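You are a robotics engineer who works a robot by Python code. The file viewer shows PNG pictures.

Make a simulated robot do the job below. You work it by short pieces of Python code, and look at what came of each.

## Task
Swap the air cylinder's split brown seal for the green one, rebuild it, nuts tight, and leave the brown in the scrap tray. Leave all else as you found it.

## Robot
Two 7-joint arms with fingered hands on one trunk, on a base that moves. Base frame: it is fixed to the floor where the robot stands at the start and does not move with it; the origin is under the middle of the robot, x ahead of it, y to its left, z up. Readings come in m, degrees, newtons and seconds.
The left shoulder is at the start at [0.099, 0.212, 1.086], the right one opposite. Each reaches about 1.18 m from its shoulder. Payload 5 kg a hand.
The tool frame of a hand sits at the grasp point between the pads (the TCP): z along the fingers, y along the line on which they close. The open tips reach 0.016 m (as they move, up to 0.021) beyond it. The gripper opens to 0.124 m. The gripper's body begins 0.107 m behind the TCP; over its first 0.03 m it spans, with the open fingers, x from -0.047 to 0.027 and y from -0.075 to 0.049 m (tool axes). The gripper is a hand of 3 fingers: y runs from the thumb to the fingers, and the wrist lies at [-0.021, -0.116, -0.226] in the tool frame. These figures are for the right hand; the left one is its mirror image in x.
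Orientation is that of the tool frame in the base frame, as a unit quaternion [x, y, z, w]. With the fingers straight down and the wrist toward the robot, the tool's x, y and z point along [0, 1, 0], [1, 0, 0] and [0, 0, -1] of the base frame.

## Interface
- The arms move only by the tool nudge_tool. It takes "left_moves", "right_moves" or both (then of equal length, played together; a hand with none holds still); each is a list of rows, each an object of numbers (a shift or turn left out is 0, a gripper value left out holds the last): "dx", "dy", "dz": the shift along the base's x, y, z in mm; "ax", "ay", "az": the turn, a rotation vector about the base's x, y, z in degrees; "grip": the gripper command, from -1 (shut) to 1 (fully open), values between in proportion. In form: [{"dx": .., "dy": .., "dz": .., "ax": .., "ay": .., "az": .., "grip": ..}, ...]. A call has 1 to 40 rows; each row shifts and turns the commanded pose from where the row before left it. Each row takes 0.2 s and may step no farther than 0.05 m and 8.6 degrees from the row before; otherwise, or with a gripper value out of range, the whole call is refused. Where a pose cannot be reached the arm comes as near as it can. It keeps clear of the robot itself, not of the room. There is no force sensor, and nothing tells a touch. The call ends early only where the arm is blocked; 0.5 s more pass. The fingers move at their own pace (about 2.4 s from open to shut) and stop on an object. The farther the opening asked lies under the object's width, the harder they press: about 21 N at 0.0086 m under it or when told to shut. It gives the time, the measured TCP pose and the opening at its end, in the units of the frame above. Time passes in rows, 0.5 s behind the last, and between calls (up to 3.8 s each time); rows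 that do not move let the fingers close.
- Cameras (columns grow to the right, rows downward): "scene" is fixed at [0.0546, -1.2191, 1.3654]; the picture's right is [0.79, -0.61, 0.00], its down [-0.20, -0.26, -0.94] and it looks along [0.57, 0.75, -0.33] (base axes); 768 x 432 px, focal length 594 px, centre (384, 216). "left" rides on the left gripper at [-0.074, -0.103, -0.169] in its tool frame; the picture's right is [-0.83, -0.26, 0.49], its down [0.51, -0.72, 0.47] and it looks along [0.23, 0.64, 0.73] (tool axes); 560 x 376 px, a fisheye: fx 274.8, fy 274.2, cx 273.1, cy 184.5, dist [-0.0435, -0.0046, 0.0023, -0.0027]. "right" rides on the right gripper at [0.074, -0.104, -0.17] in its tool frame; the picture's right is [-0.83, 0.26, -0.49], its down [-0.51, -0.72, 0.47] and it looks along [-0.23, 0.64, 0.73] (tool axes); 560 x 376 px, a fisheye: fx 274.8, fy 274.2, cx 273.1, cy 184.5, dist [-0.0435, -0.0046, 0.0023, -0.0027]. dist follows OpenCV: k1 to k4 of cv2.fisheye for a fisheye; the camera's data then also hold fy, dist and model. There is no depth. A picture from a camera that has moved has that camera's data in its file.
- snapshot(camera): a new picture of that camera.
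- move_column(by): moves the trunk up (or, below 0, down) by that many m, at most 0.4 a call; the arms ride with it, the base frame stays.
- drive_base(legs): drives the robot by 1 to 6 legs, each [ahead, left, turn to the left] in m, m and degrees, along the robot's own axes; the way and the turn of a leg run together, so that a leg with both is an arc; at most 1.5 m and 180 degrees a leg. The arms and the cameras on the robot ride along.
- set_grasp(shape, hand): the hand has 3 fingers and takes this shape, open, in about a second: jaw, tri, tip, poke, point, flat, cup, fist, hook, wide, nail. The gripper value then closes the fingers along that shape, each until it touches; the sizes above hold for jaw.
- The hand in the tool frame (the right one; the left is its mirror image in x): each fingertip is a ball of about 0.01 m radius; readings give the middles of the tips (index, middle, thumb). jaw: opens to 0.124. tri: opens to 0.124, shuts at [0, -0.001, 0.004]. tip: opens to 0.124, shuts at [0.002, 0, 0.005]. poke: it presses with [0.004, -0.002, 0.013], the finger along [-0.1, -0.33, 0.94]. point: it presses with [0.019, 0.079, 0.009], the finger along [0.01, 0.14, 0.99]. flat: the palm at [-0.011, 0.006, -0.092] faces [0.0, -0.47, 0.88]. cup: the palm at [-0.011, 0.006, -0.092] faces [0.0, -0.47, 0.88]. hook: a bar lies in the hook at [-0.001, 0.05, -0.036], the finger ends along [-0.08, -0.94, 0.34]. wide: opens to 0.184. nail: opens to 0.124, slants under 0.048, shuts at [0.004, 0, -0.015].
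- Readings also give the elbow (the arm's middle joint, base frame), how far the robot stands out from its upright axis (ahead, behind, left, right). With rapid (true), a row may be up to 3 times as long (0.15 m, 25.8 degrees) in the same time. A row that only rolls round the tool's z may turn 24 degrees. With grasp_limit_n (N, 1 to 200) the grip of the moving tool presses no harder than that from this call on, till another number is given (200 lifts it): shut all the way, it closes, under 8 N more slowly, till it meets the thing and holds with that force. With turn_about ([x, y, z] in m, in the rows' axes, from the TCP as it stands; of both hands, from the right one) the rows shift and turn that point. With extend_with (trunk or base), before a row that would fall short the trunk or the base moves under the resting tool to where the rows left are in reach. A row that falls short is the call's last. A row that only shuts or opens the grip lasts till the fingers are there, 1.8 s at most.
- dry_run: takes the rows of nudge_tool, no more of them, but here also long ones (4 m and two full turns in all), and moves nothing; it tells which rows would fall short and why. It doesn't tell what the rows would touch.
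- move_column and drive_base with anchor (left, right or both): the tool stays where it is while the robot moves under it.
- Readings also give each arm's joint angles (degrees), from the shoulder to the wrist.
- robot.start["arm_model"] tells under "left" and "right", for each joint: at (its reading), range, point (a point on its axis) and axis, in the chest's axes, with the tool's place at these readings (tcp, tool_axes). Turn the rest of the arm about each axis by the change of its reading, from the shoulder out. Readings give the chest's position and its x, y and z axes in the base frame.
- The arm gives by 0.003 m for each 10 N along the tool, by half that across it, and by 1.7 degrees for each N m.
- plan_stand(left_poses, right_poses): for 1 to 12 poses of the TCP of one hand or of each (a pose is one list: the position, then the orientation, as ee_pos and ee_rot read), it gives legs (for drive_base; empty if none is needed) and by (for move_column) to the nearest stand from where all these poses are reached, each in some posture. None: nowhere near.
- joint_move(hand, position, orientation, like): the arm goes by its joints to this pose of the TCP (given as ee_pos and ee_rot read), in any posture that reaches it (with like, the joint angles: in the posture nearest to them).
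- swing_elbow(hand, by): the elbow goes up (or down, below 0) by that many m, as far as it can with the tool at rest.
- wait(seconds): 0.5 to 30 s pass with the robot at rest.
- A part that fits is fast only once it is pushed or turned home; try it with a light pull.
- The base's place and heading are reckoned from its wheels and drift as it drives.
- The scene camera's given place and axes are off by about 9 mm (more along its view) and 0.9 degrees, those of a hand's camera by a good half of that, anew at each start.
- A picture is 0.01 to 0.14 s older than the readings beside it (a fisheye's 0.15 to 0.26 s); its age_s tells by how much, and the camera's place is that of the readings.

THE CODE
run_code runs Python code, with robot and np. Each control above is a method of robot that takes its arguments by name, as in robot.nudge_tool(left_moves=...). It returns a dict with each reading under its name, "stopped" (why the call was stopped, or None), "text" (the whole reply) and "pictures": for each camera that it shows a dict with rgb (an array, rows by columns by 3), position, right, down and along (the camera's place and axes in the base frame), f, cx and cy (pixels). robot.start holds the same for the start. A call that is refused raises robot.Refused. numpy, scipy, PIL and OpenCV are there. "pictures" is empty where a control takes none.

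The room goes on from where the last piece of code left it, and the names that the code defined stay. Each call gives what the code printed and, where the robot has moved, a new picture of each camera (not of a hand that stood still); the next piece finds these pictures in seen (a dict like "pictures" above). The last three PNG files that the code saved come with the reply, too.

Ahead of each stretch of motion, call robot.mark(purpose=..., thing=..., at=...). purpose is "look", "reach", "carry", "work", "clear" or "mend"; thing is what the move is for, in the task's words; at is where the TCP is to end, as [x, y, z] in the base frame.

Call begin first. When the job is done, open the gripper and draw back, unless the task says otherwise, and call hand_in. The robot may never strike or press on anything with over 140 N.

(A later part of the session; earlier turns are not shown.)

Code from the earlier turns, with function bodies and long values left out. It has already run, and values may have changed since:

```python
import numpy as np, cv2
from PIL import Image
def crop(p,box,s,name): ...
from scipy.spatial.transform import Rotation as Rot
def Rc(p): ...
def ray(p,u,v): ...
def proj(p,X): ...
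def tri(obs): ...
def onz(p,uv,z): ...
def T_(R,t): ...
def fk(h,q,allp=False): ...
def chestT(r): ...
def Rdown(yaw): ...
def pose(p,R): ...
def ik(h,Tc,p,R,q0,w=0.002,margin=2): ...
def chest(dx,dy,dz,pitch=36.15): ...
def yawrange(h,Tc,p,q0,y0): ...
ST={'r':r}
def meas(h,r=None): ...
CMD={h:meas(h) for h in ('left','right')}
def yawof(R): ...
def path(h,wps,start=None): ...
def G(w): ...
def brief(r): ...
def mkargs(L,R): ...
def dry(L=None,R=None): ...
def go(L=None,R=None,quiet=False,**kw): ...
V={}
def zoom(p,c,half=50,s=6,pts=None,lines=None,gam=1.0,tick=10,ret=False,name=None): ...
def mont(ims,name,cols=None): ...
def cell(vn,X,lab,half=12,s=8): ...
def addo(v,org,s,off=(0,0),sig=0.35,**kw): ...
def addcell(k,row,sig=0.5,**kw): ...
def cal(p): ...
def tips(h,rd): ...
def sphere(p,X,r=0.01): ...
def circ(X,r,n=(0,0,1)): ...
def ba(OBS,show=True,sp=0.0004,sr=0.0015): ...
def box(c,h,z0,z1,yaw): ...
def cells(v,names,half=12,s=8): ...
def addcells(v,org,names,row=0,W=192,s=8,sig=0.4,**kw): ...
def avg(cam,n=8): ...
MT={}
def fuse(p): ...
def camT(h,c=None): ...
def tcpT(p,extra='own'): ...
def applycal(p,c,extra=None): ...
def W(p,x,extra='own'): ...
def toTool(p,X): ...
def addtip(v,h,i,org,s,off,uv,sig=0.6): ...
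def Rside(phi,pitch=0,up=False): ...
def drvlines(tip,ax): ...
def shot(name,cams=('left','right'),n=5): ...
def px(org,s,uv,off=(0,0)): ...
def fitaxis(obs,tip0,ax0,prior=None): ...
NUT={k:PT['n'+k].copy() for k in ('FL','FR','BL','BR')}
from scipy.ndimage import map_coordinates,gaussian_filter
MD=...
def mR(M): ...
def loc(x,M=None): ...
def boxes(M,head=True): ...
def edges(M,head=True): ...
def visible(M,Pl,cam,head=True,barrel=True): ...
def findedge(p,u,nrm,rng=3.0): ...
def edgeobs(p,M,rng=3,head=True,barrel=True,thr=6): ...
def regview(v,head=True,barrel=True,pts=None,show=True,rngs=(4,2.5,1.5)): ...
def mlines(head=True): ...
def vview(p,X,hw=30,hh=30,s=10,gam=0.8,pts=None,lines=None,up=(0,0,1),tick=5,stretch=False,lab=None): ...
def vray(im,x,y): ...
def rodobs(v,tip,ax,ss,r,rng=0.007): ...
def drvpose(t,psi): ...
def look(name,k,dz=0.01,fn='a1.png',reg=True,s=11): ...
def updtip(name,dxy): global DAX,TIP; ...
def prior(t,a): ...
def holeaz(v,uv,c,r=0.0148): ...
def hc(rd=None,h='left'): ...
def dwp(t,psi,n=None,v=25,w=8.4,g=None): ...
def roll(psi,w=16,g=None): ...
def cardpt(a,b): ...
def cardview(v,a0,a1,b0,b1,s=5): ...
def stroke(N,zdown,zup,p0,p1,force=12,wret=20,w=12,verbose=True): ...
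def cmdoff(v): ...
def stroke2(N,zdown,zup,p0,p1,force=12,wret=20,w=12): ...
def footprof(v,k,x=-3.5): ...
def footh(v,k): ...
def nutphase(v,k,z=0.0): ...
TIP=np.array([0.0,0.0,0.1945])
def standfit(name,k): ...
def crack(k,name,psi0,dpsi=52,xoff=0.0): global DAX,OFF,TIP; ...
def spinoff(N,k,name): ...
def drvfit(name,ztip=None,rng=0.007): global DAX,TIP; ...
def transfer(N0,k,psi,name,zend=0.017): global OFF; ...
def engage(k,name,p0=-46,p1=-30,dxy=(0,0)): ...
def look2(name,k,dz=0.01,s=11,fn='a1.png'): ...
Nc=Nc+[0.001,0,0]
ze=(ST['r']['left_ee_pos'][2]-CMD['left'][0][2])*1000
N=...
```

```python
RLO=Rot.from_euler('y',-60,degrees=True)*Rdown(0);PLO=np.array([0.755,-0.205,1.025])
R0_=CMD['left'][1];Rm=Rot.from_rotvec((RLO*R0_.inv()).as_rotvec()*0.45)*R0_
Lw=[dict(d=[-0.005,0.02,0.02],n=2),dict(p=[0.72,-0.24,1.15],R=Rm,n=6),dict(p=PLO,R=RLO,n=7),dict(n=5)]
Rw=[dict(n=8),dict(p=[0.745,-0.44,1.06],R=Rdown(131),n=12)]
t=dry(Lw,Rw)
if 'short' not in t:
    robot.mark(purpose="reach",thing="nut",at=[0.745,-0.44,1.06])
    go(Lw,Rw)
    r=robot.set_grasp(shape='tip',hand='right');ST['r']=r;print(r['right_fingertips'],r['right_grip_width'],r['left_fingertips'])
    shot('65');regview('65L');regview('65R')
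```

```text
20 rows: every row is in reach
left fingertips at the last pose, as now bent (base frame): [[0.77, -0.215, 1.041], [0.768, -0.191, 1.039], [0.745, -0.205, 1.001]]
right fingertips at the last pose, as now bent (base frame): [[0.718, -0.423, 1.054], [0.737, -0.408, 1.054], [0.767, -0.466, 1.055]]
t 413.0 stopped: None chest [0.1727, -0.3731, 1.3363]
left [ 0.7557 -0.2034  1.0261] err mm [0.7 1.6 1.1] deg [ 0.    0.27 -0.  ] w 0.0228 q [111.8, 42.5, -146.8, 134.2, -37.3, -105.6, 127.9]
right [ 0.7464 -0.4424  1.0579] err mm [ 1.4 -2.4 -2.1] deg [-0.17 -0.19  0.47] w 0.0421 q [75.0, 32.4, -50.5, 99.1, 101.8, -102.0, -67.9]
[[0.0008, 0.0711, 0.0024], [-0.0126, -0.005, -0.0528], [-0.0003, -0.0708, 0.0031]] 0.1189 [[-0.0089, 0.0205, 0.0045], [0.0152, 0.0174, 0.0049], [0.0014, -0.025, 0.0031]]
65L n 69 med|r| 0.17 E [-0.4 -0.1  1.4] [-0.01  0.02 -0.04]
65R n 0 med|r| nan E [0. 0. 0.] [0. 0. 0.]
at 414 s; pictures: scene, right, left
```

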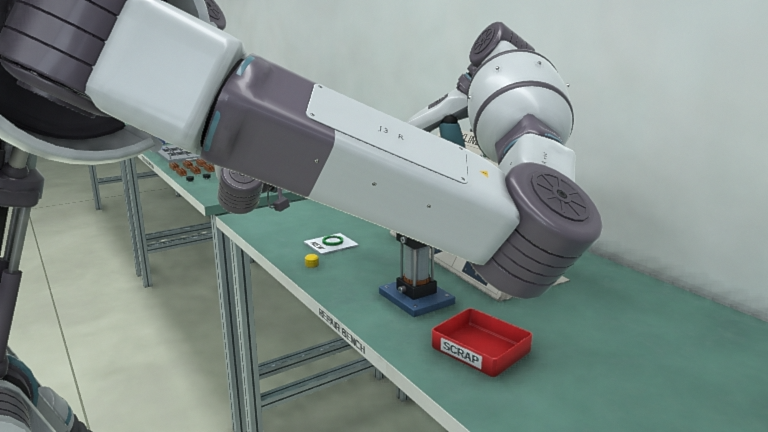

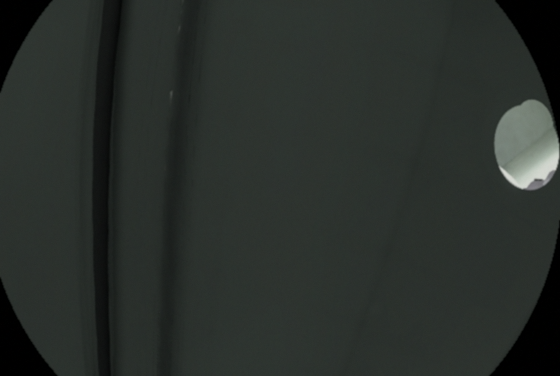

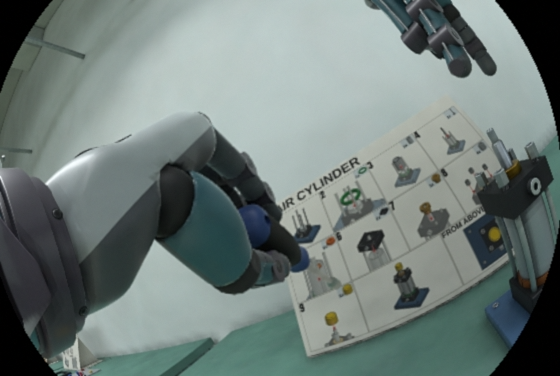

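```python
def camgap(h,q):
    T,pts=fk(h,q,True);c=(T@MT[h])[:3,3];a,b=pts[3],pts[5];d=(b-a)/np.linalg.norm(b-a);s=(c-b)@d
    return round(np.linalg.norm(c-b-s*d),3),round(s,3)
for q in ([75,32.4,-50.5,99.1,101.8,-102,-67.9],[73.2,22.6,-37.1,41.4,79.2,-83,-83.8],[74.7,25.3,-37.2,49,80.4,-86.7,-77.3],[51.6,53.6,-22.8,112.6,73.1,-79.1,-9.0]): print(camgap('right',q))
for q in ([113.5,14.8,-89,86.6,127.3,-114,-120],[115.0,18.0,-94.6,88.1,132.4,-100.3,-107.5],[119.4,19.4,-100.0,88.6,138.5,-94.4,-102.5]): print('L',camgap('left',q))
Tc=chestT(ST['r']);q0=ST['r']['right_joint angles']
for psi in (131,100,86,72,41,0):
    q,e=ik('right',Tc,[0.727,-0.43,0.98],Rdown(psi),q0);print(psi,np.round(q),e<1e-3,camgap('right',q),(Tc@np.r_[fk('right',q,True)[1][3],1])[:3])
print(ST['r']['right_elbow'])
zoom(V['65L'],(470,130),(88,128),4,gam=0.7,name='a1.png')
```

```text
(np.float64(0.029), np.float64(-0.107))
(np.float64(0.067), np.float64(-0.088))
(np.float64(0.059), np.float64(-0.094))
(np.float64(0.106), np.float64(-0.034))
L (np.float64(0.075), np.float64(-0.082))
L (np.float64(0.065), np.float64(-0.091))
L (np.float64(0.063), np.float64(-0.092))
131 [ 69.  33. -53. 100.  97. -97. -71.] True (np.float64(0.038), np.float64(-0.104)) [ 0.5329 -0.8215  1.0907]
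100 [ 64.  39. -50. 109.  88. -82. -44.] True (np.float64(0.078), np.float64(-0.079)) [ 0.4925 -0.8652  1.0838]
86 [ 63.  41. -50. 114.  81. -76. -29.] True (np.float64(0.095), np.float64(-0.058)) [ 0.4763 -0.8812  1.0832]
72 [ 61.  43. -50. 118.  72. -72. -13.] True (np.float64(0.106), np.float64(-0.032)) [ 0.4633 -0.8925  1.0825]
41 [ 58.  43. -50. 126.  48. -76.  24.] True (np.float64(0.108), np.float64(0.025)) [ 0.4509 -0.8913  1.0681]
0 [  56.   34.  -52.  130.   23. -102.   61.] True (np.float64(0.092), np.float64(0.062)) [ 0.4679 -0.8294  1.0241]
[0.5574, -0.8182, 1.1279]
a1.png origin 382 2 scale 4
at 414 s; pictures: a1.png
```

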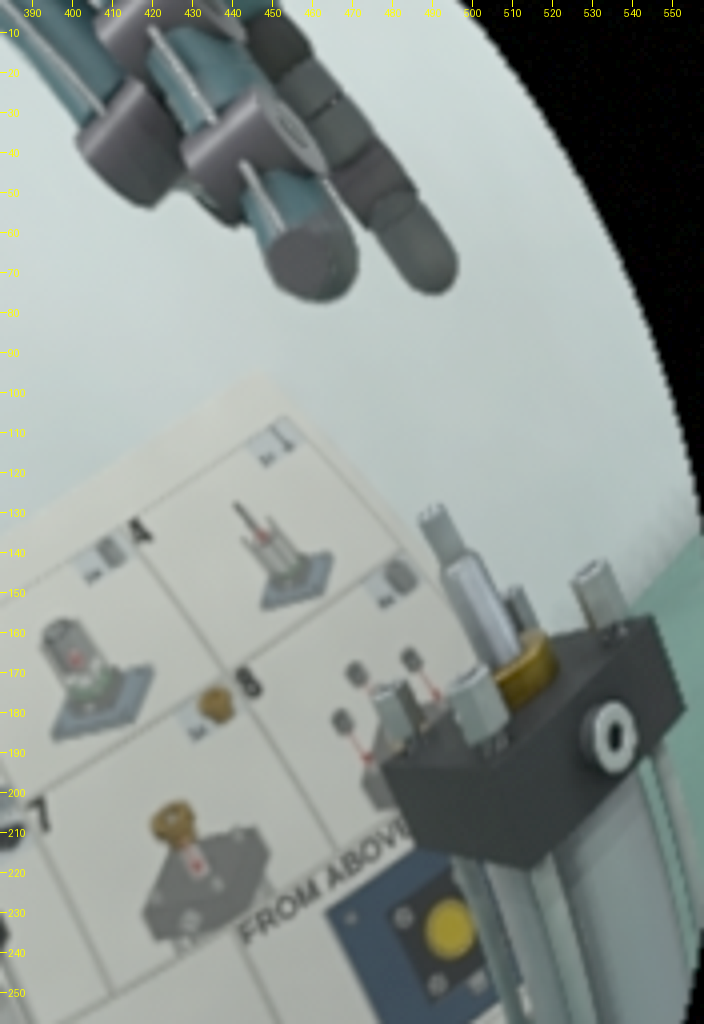

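```python
def GT(w): return float(np.clip(2*w/0.124-1,-1,1))
cpos=cal(V['65L'])['position'];Rz=Rot.from_euler('z',-10,degrees=True)
PLO=cpos+Rz.apply(CMD['left'][0]-cpos)+[-0.012,0.005,0];RLO=Rz*RLO;print(PLO,PLO+RLO.apply(TIP))
PIN=np.array([0.001,0,0.004]);OFFR=np.array([0.0003,0,-0.0018])
def rpose(X,psi,pin=None):
    R=Rdown(psi);return np.array(X)-R.apply(PIN if pin is None else pin)-OFFR,R
ZN=0.975
p,R=rpose(np.r_[NUT['FR'][:2],ZN+0.018],100)
Lw=[dict(p=PLO,R=RLO,n=4)];Rw=[dict(p=p+[0,0,0.035],R=R,n=5,g=GT(0.024)),dict(n=3),dict(p=p,n=3),dict(n=1)]
t=dry(Lw,Rw)
if 'short' not in t:
    go(Lw,Rw);print(ST['r']['right_fingertips'])
    shot('66');regview('66L');regview('66R')
    T=W(V['66R'],np.array(ST['r']['right_fingertips']))[[0,2]]
    X=np.r_[NUT['FR'][:2],ZN];print(toTool(V['66R'],X),cmdoff('66R'))
    mont([vview(v,X+[0,0,0.008],45,40,9,lines=[sphere(V[v],t_) for t_ in T]+[circ(X,0.0055)],stretch=True) for v in ('66L','66R')],'a1.png')
```

```text
[ 0.7527 -0.2377  1.025 ] [ 0.9182 -0.2669  0.928 ]
12 rows: every row is in reach
left fingertips at the last pose, as now bent (base frame): [[0.765, -0.251, 1.041], [0.768, -0.227, 1.039], [0.743, -0.237, 1.003]]
right fingertips at the last pose, as now bent (base frame): [[0.715, -0.361, 0.995], [0.742, -0.434, 1.051], [0.741, -0.501, 0.995]]
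t 417.2 stopped: None chest [0.173, -0.3732, 1.3358]
left [ 0.7521 -0.2392  1.0278] err mm [-0.6 -1.5  2.8] deg [ 0.01 -0.05  0.08] w 0.0227 q [109.8, 46.6, -143.5, 133.9, -45.7, -94.1, 125.7]
right [ 0.7261 -0.4314  0.9966] err mm [-1.5 -1.2 -2.2] deg [0.09 0.24 0.33] w 0.0226 q [65.3, 38.7, -48.8, 109.8, 88.8, -83.1, -42.9]
[[0.0007, 0.0213, 0.0049], [-0.0136, -0.0041, -0.0561], [-0.0006, -0.024, 0.0046]]
66L n 94 med|r| 0.25 E [-0.8  1.8  0.8] [ 0.05  0.06 -0.07]
66R n 69 med|r| 0.3 E [0.1 3.9 0. ] [ 0.12  0.08 -0.01]
[ 0.0007 -0.0034  0.022 ] [-0.0006  0.0033 -0.0018]
at 417 s; pictures: scene, right, left, a1.png
```

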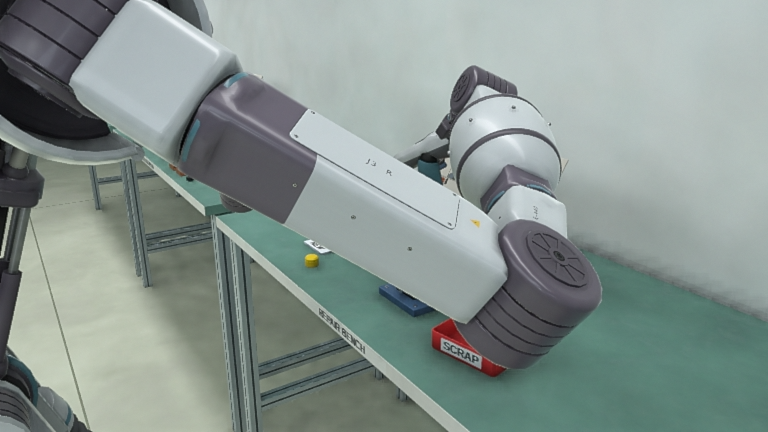

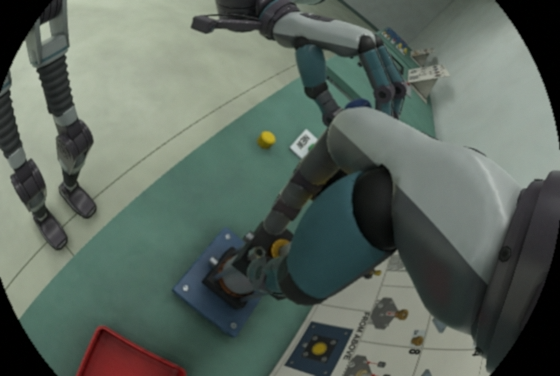

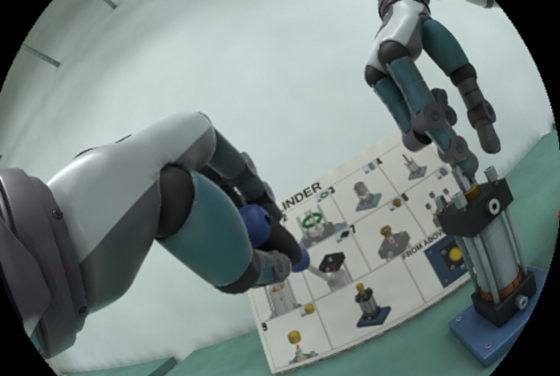

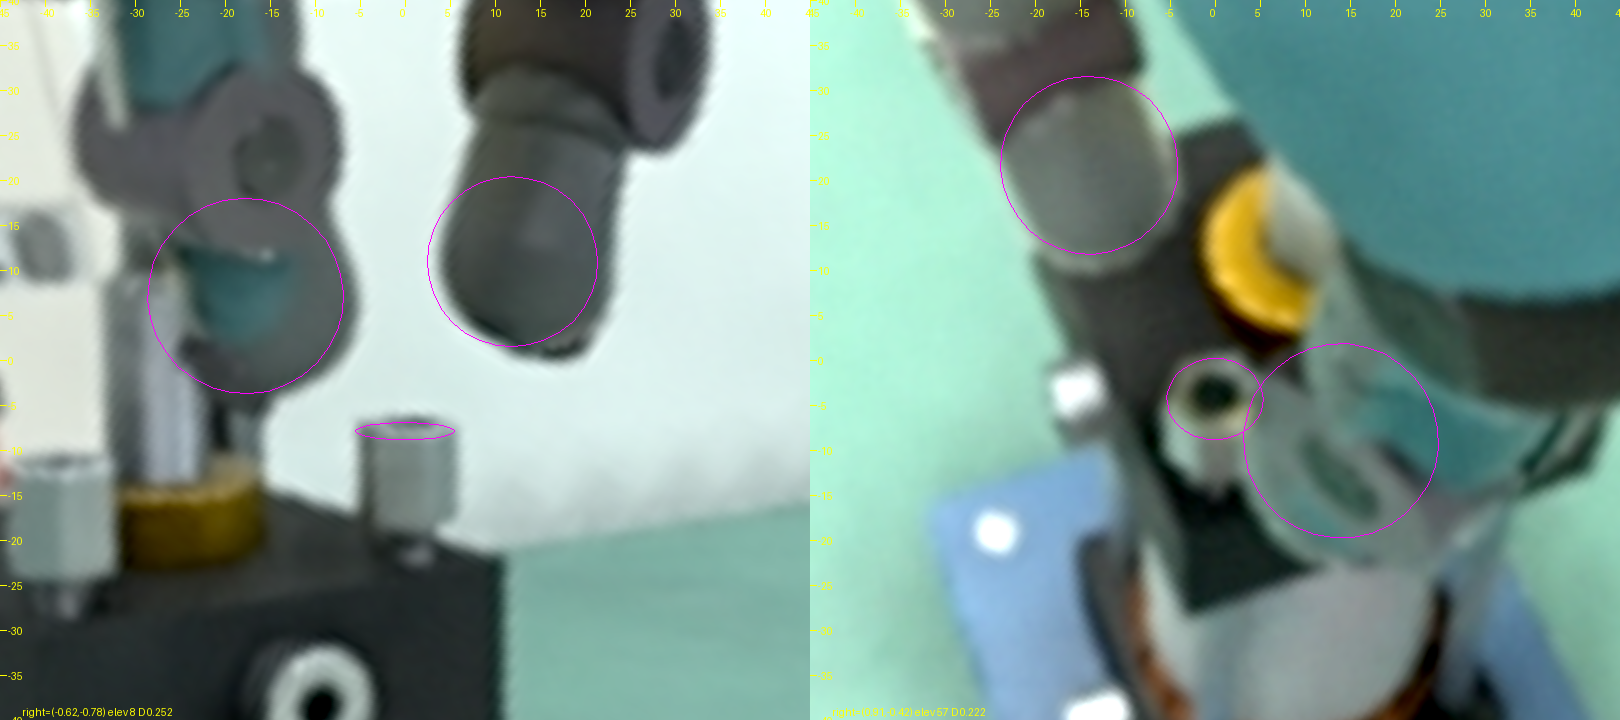

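```python
def vmm(v,X,a,b,up=(0,0,1)):
    q=cal(V[v]);X=np.array(X,float);d=X-q['position'];d/=np.linalg.norm(d);rt=np.cross(d,up);rt/=np.linalg.norm(rt);upv=np.cross(rt,d)
    return (q,proj(q,X+(a*rt+b*upv)/1000))
def tri2(name,X,l,r_):
    P,res=tri([vmm(name+'L',X,*l),vmm(name+'R',X,*r_)]);return P,np.round(np.abs(res).max(),1)
Xc=X+[0,0,0.008]
pn,e1=tri2('66',Xc,(0.5,-7.7),(-0.3,-4));pi_,e2=tri2('66',Xc,(-16.3,7),(-14,20))
print(pn,e1,pi_,e2,T)
print('index actual - predicted',(pi_-T[0])*1000,' nut - mid',(pn-(T.mean(0)+pi_-T[0]))*1000)
```

```text
[ 0.7264 -0.4303  0.9754] 0.3 [ 0.7219 -0.4074  0.9919] 0.3 [[ 0.7225 -0.406   0.9922]
 [ 0.7319 -0.4504  0.9924]]
index actual - predicted [-0.6032 -1.3912 -0.2992]  nut - mid [ -0.1221  -0.7432 -16.6078]
at 417 s; pictures: none, as the robot has not moved
```

```python
NG={}
p=CMD['right'][0]+[0,-0.0007,-0.0166]
robot.mark(purpose="reach",thing="nut",at=list(p))
go(R=[dict(p=p,n=3)],quiet=True)
go(R=[dict(n=1,g=-1),dict(n=1)],grasp_limit_n=7);print(ST['r']['right_fingertips'])
NG['FR']=(CMD['right'][0].copy(),CMD['right'][1])
shot('67');regview('67L');regview('67R')
robot.mark(purpose="carry",thing="nut",at=list(p+[0,0,0.01]))
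go(R=[dict(d=[0,0,0.010],n=3)]);print(ST['r']['right_fingertips'])
shot('68');regview('68L');regview('68R')
mont([vview(v,X+[0,0,0.003],28,25,9,pts=[X],stretch=True) for v in ('67L','67R','68L','68R')],'a1.png',2)
```

```text
t 420.1 stopped: None chest [0.173, -0.373, 1.3358]
left [ 0.7521 -0.239   1.0278] err mm [-0.6 -1.3  2.8] deg [-0.02 -0.01 -0.04] w 0.0225 q [109.8, 46.6, -143.5, 133.9, -45.7, -94.1, 125.7]
right [ 0.7273 -0.4307  0.9808] err mm [-0.3  0.2 -1.4] deg [0.08 0.35 0.33] w 0.0048 q [64.1, 38.8, -49.2, 109.2, 88.0, -82.3, -44.1]
[[0.0031, 0.012, 0.0062], [-0.0134, -0.0049, -0.0659], [0.0009, -0.0139, 0.0039]]
67L n 89 med|r| 0.29 E [-0.8  1.2  1. ] [ 0.04  0.04 -0.06]
67R n 74 med|r| 0.26 E [-1.3  2.7 -0.6] [0.05 0.01 0.02]
t 421.1 stopped: None chest [0.1731, -0.3731, 1.3358]
left [ 0.7522 -0.239   1.0277] err mm [-0.5 -1.3  2.7] deg [-0.02 -0.01 -0.04] w 0.0225 q [109.8, 46.6, -143.5, 133.9, -45.7, -94.1, 125.7]
right [ 0.7269 -0.432   0.9913] err mm [-0.7 -1.1 -0.9] deg [0.08 0.35 0.33] w 0.0047 q [64.8, 38.7, -48.9, 109.5, 88.5, -82.9, -43.5]
[[0.0024, 0.0121, 0.0052], [-0.0123, -0.0022, -0.0711], [0.0009, -0.0139, 0.0039]]
68L n 97 med|r| 0.24 E [-0.8  1.4  1.1] [-0.    0.06 -0.06]
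68R n 78 med|r| 0.31 E [-0.3  2.6 -0.9] [0.14 0.06 0.01]
at 421 s; pictures: scene, right, a1.png
```

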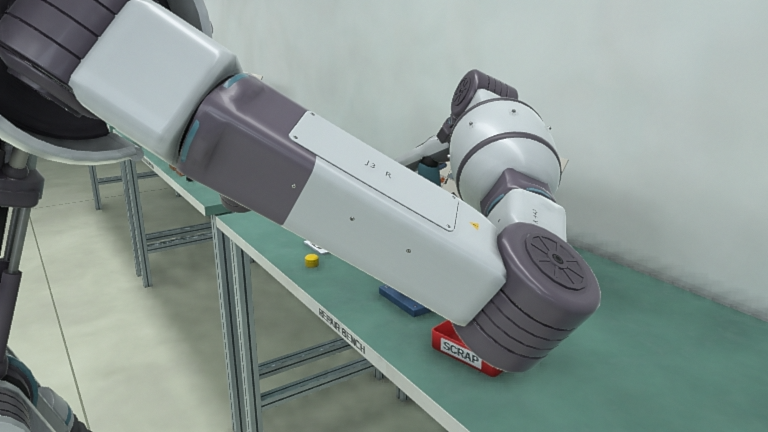

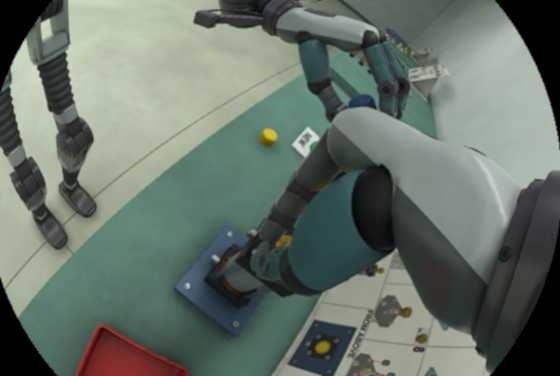

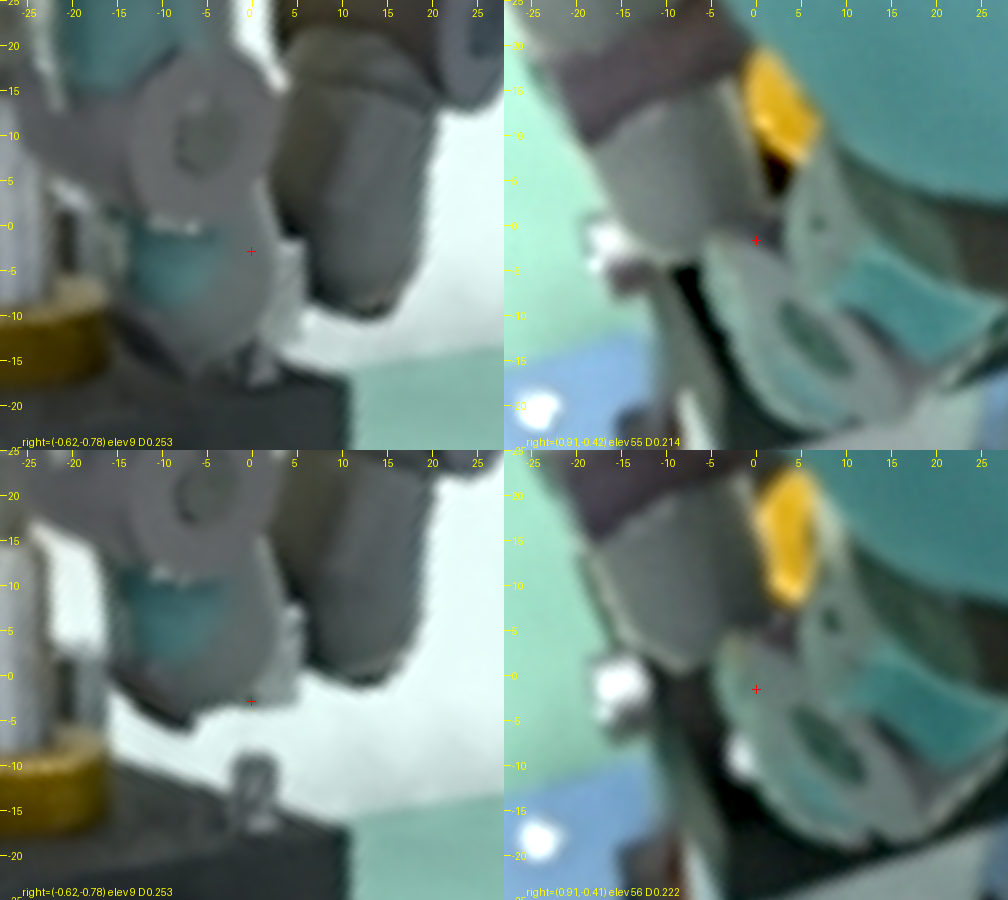

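```python
ZT=0.8215
SPOT=dict(FR=[0.622,-0.475],BR=[0.657,-0.475],BL=[0.622,-0.395],FL=[0.657,-0.395])
NP={}
def setnut(k,name):
    p,R=CMD['right'];z=NG[k][0][2]-(0.965-ZT)-0.0003;S=np.array(SPOT[k])
    NP[k]=(np.r_[S,z],R)
    robot.mark(purpose="carry",thing="nut",at=list(NP[k][0]))
    zc=1.0 if k in('FR','FL') else 1.005
    wp=[dict(p=np.r_[p[:2]+[-0.004,0],zc],n=1)]
    if k=='BR': wp+=[dict(p=[0.745,-0.465,zc],n=1)]
    if k=='BL': wp+=[dict(p=[0.745,-0.365,zc],n=1)]
    wp+=[dict(p=[0.675,(S[1]+p[1])/2,0.995],v=30),dict(p=np.r_[S,0.95],v=35),dict(p=np.r_[S,z+0.012],v=35),dict(p=NP[k][0],n=3)]
    go(R=wp)
    go(R=[dict(n=1,g=GT(0.024))],quiet=True)
    robot.mark(purpose="clear",thing="nut",at=list(NP[k][0]+[0,0,0.03]))
    go(R=[dict(d=[0,0,0.03],n=2)],quiet=True)
    shot(name,('right',));regview(name+'R')
    mont([vview(name+'R',np.r_[S,ZT+0.005],30,30,10,pts=[np.r_[S,ZT+0.01]],stretch=True)],'a1.png')
setnut('FR','69')
```

```text
t 424.0 stopped: None chest [0.1728, -0.3731, 1.3361]
left [ 0.7526 -0.2391  1.0261] err mm [-0.1 -1.4  1.1] deg [-0.02 -0.01 -0.04] w 0.0225 q [109.6, 46.5, -143.4, 133.8, -45.6, -94.1, 125.7]
right [ 0.6237 -0.4764  0.839 ] err mm [ 1.7 -1.4  0.6] deg [0.09 0.24 0.33] w 0.0001 q [47.0, 48.4, -51.5, 116.9, 80.9, -70.0, -50.8]
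69R n 30 med|r| 0.21 E [-2.6  1.9 -0.3] [-0.01  0.05  0.08]
at 426 s; pictures: scene, right, a1.png
```

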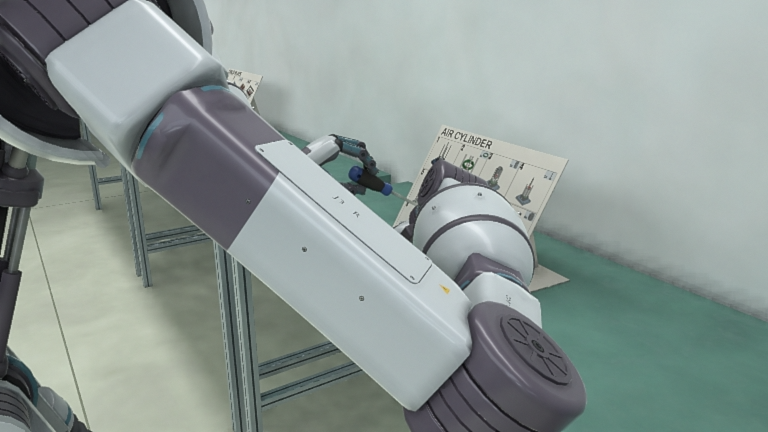

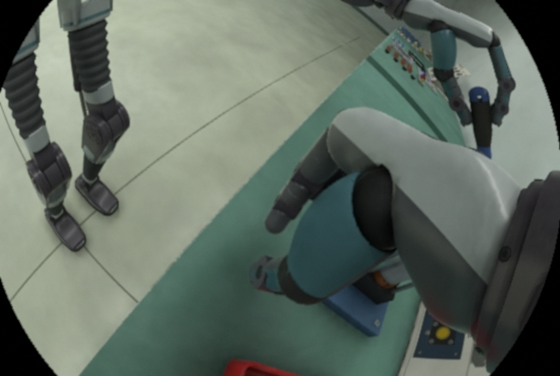

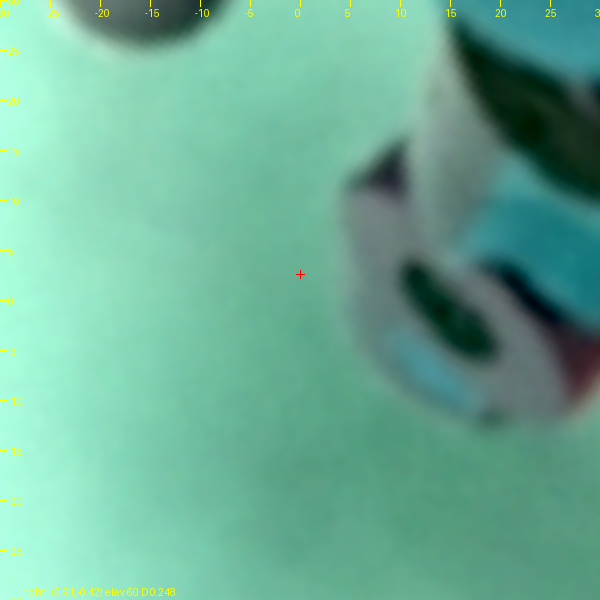

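```python
shot('69',('left','scene'),n=8)
zoom(V['69L'],(440,230),(120,146),4,gam=0.7,name='a1.png')
zoom(V['69R'],(280,260),(200,116),4,gam=0.7,name='a2.png')
```

```text
a1.png origin 320 84 scale 4
a2.png origin 80 144 scale 4
at 426 s; pictures: a1.png, a2.png
```

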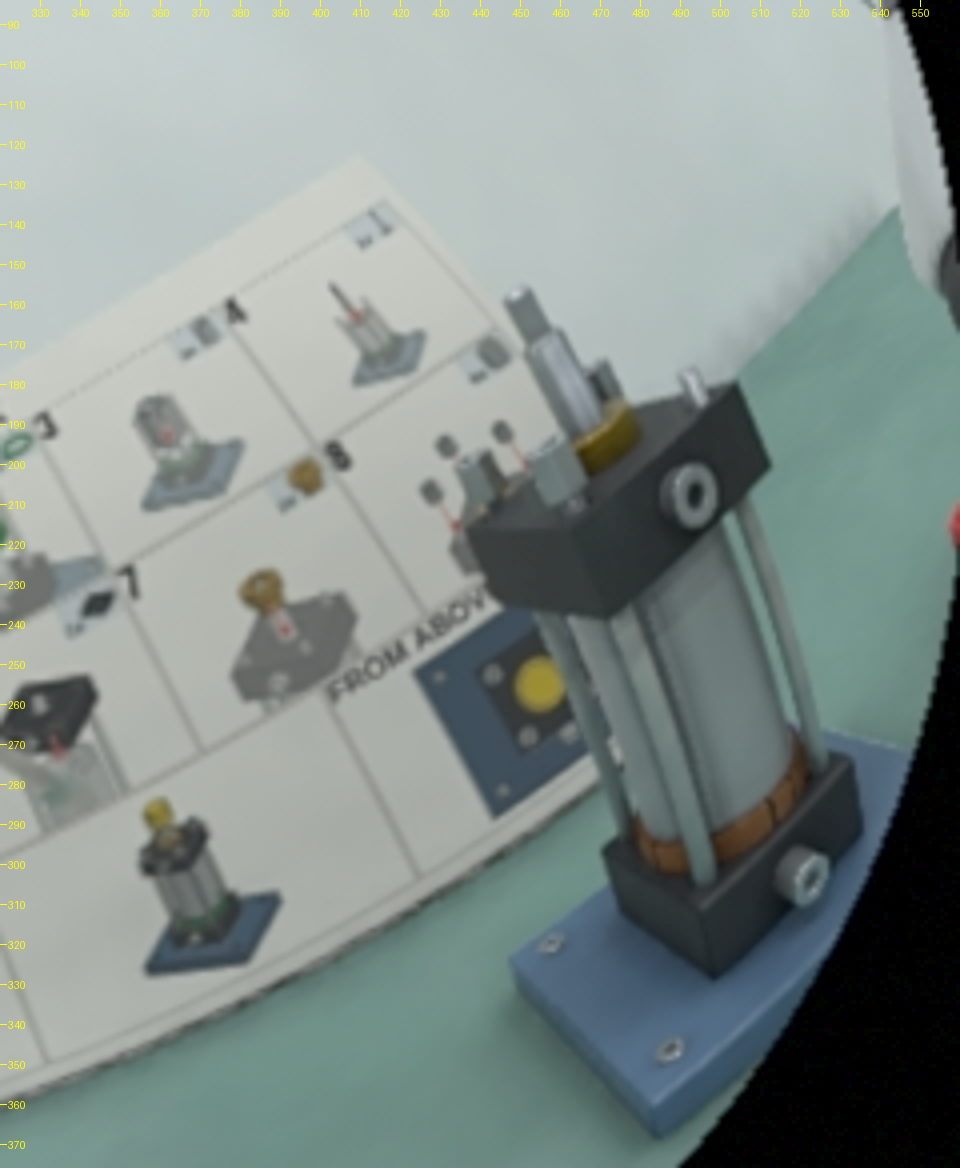

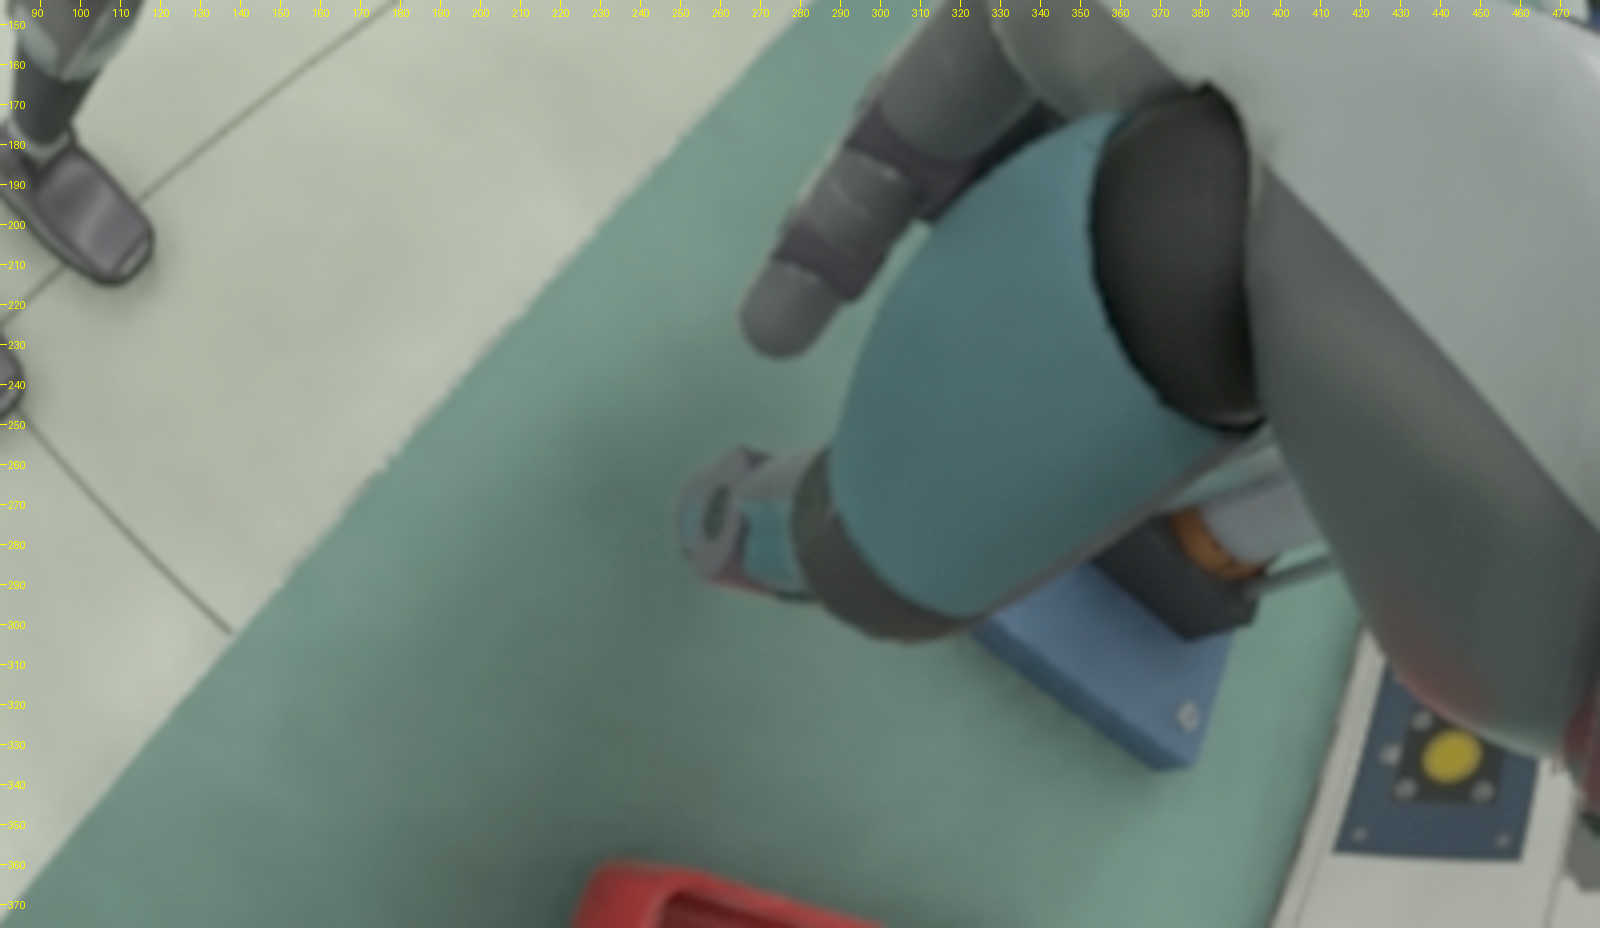

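```python
robot.mark(purpose="mend",thing="nut",at=[0.68,-0.46,1.04])
go(R=[dict(d=[0,0,0.09],n=3),dict(p=[0.68,-0.46,1.04],R=Rdown(72),n=4)],quiet=True)
shot('70',('left','right','scene'),n=8);regview('70R')
zoom(V['70R'],(200,230),(200,146),4,gam=0.8,name='a1.png')
```

```text
70R n 52 med|r| 0.52 E [-2.2  1.2 -1.2] [0.04 0.14 0.06]
a1.png origin 0 84 scale 4
at 428 s; pictures: scene, right, a1.png
```

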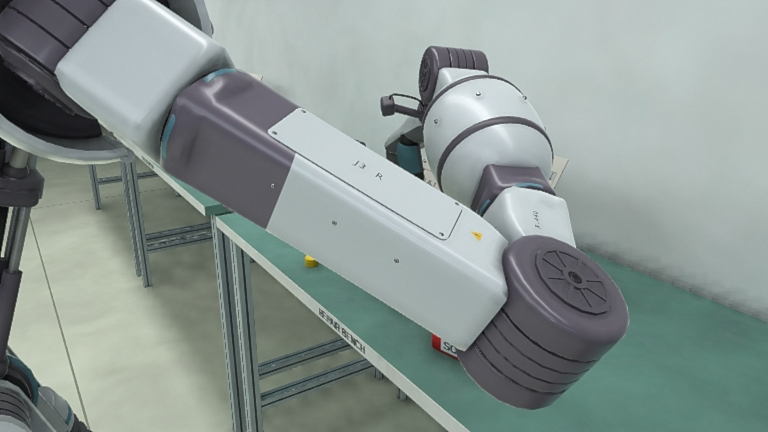

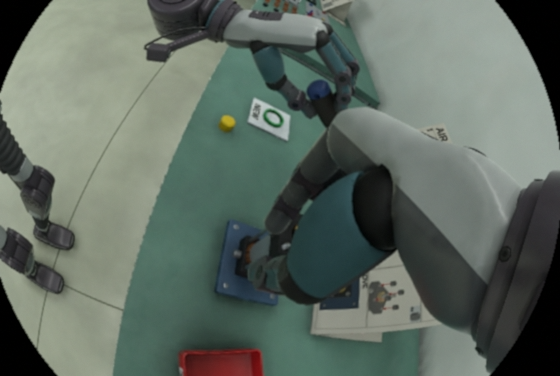

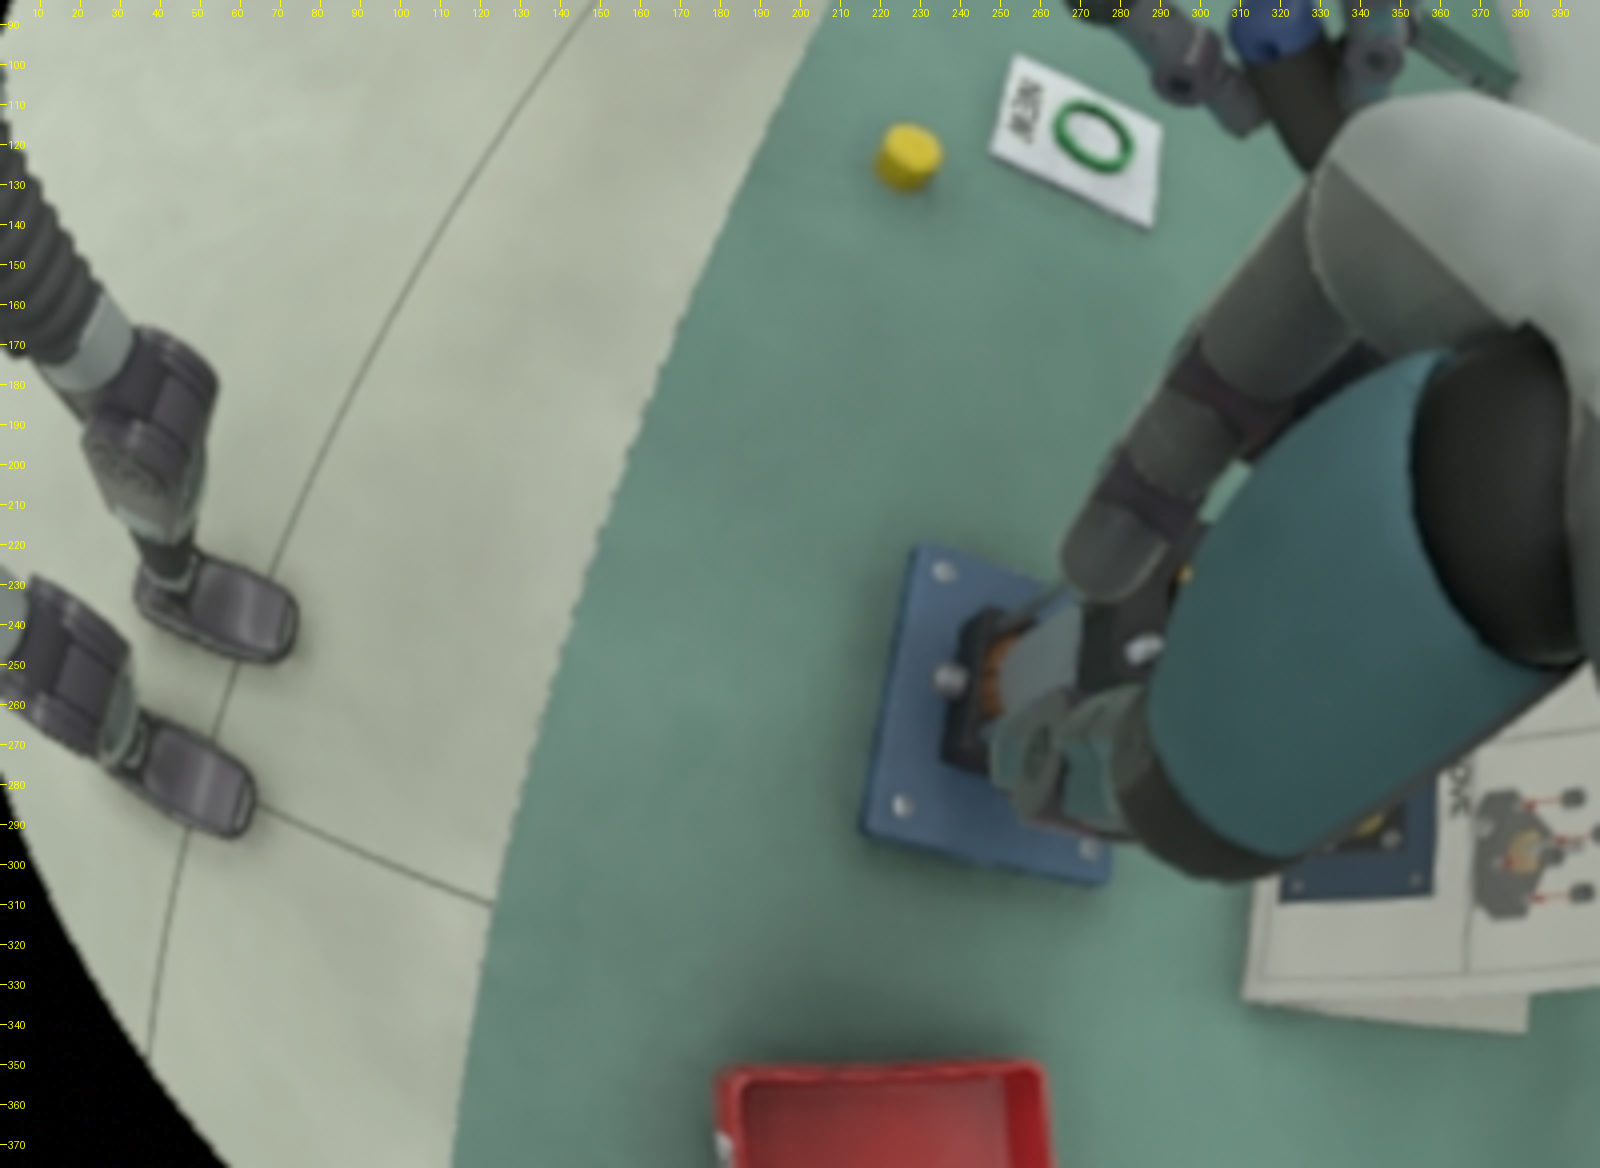

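```python
shot('70b',('right','left','scene'),n=30)
def enh(p,box,s,k=6,sig=4):
    a=p['rgb'].astype(float).mean(2);d=gaussian_filter(a,0.6)-gaussian_filter(a,sig)
    im=Image.fromarray(np.clip(128+k*d,0,255).astype(np.uint8)).crop(box);return im.resize((im.width*s,im.height*s),Image.BICUBIC).convert('RGB')
enh(V['70bR'],(0,0,460,376),3).save('a1.png')
enh(V['69R'],(0,0,460,376),3).save('a2.png')
zoom(V['70bL'],(400,188),(160,188),3,gam=0.8,name='a3.png')
```

```text
a3.png origin 240 0 scale 3
at 428 s; pictures: a1.png, a2.png, a3.png
```

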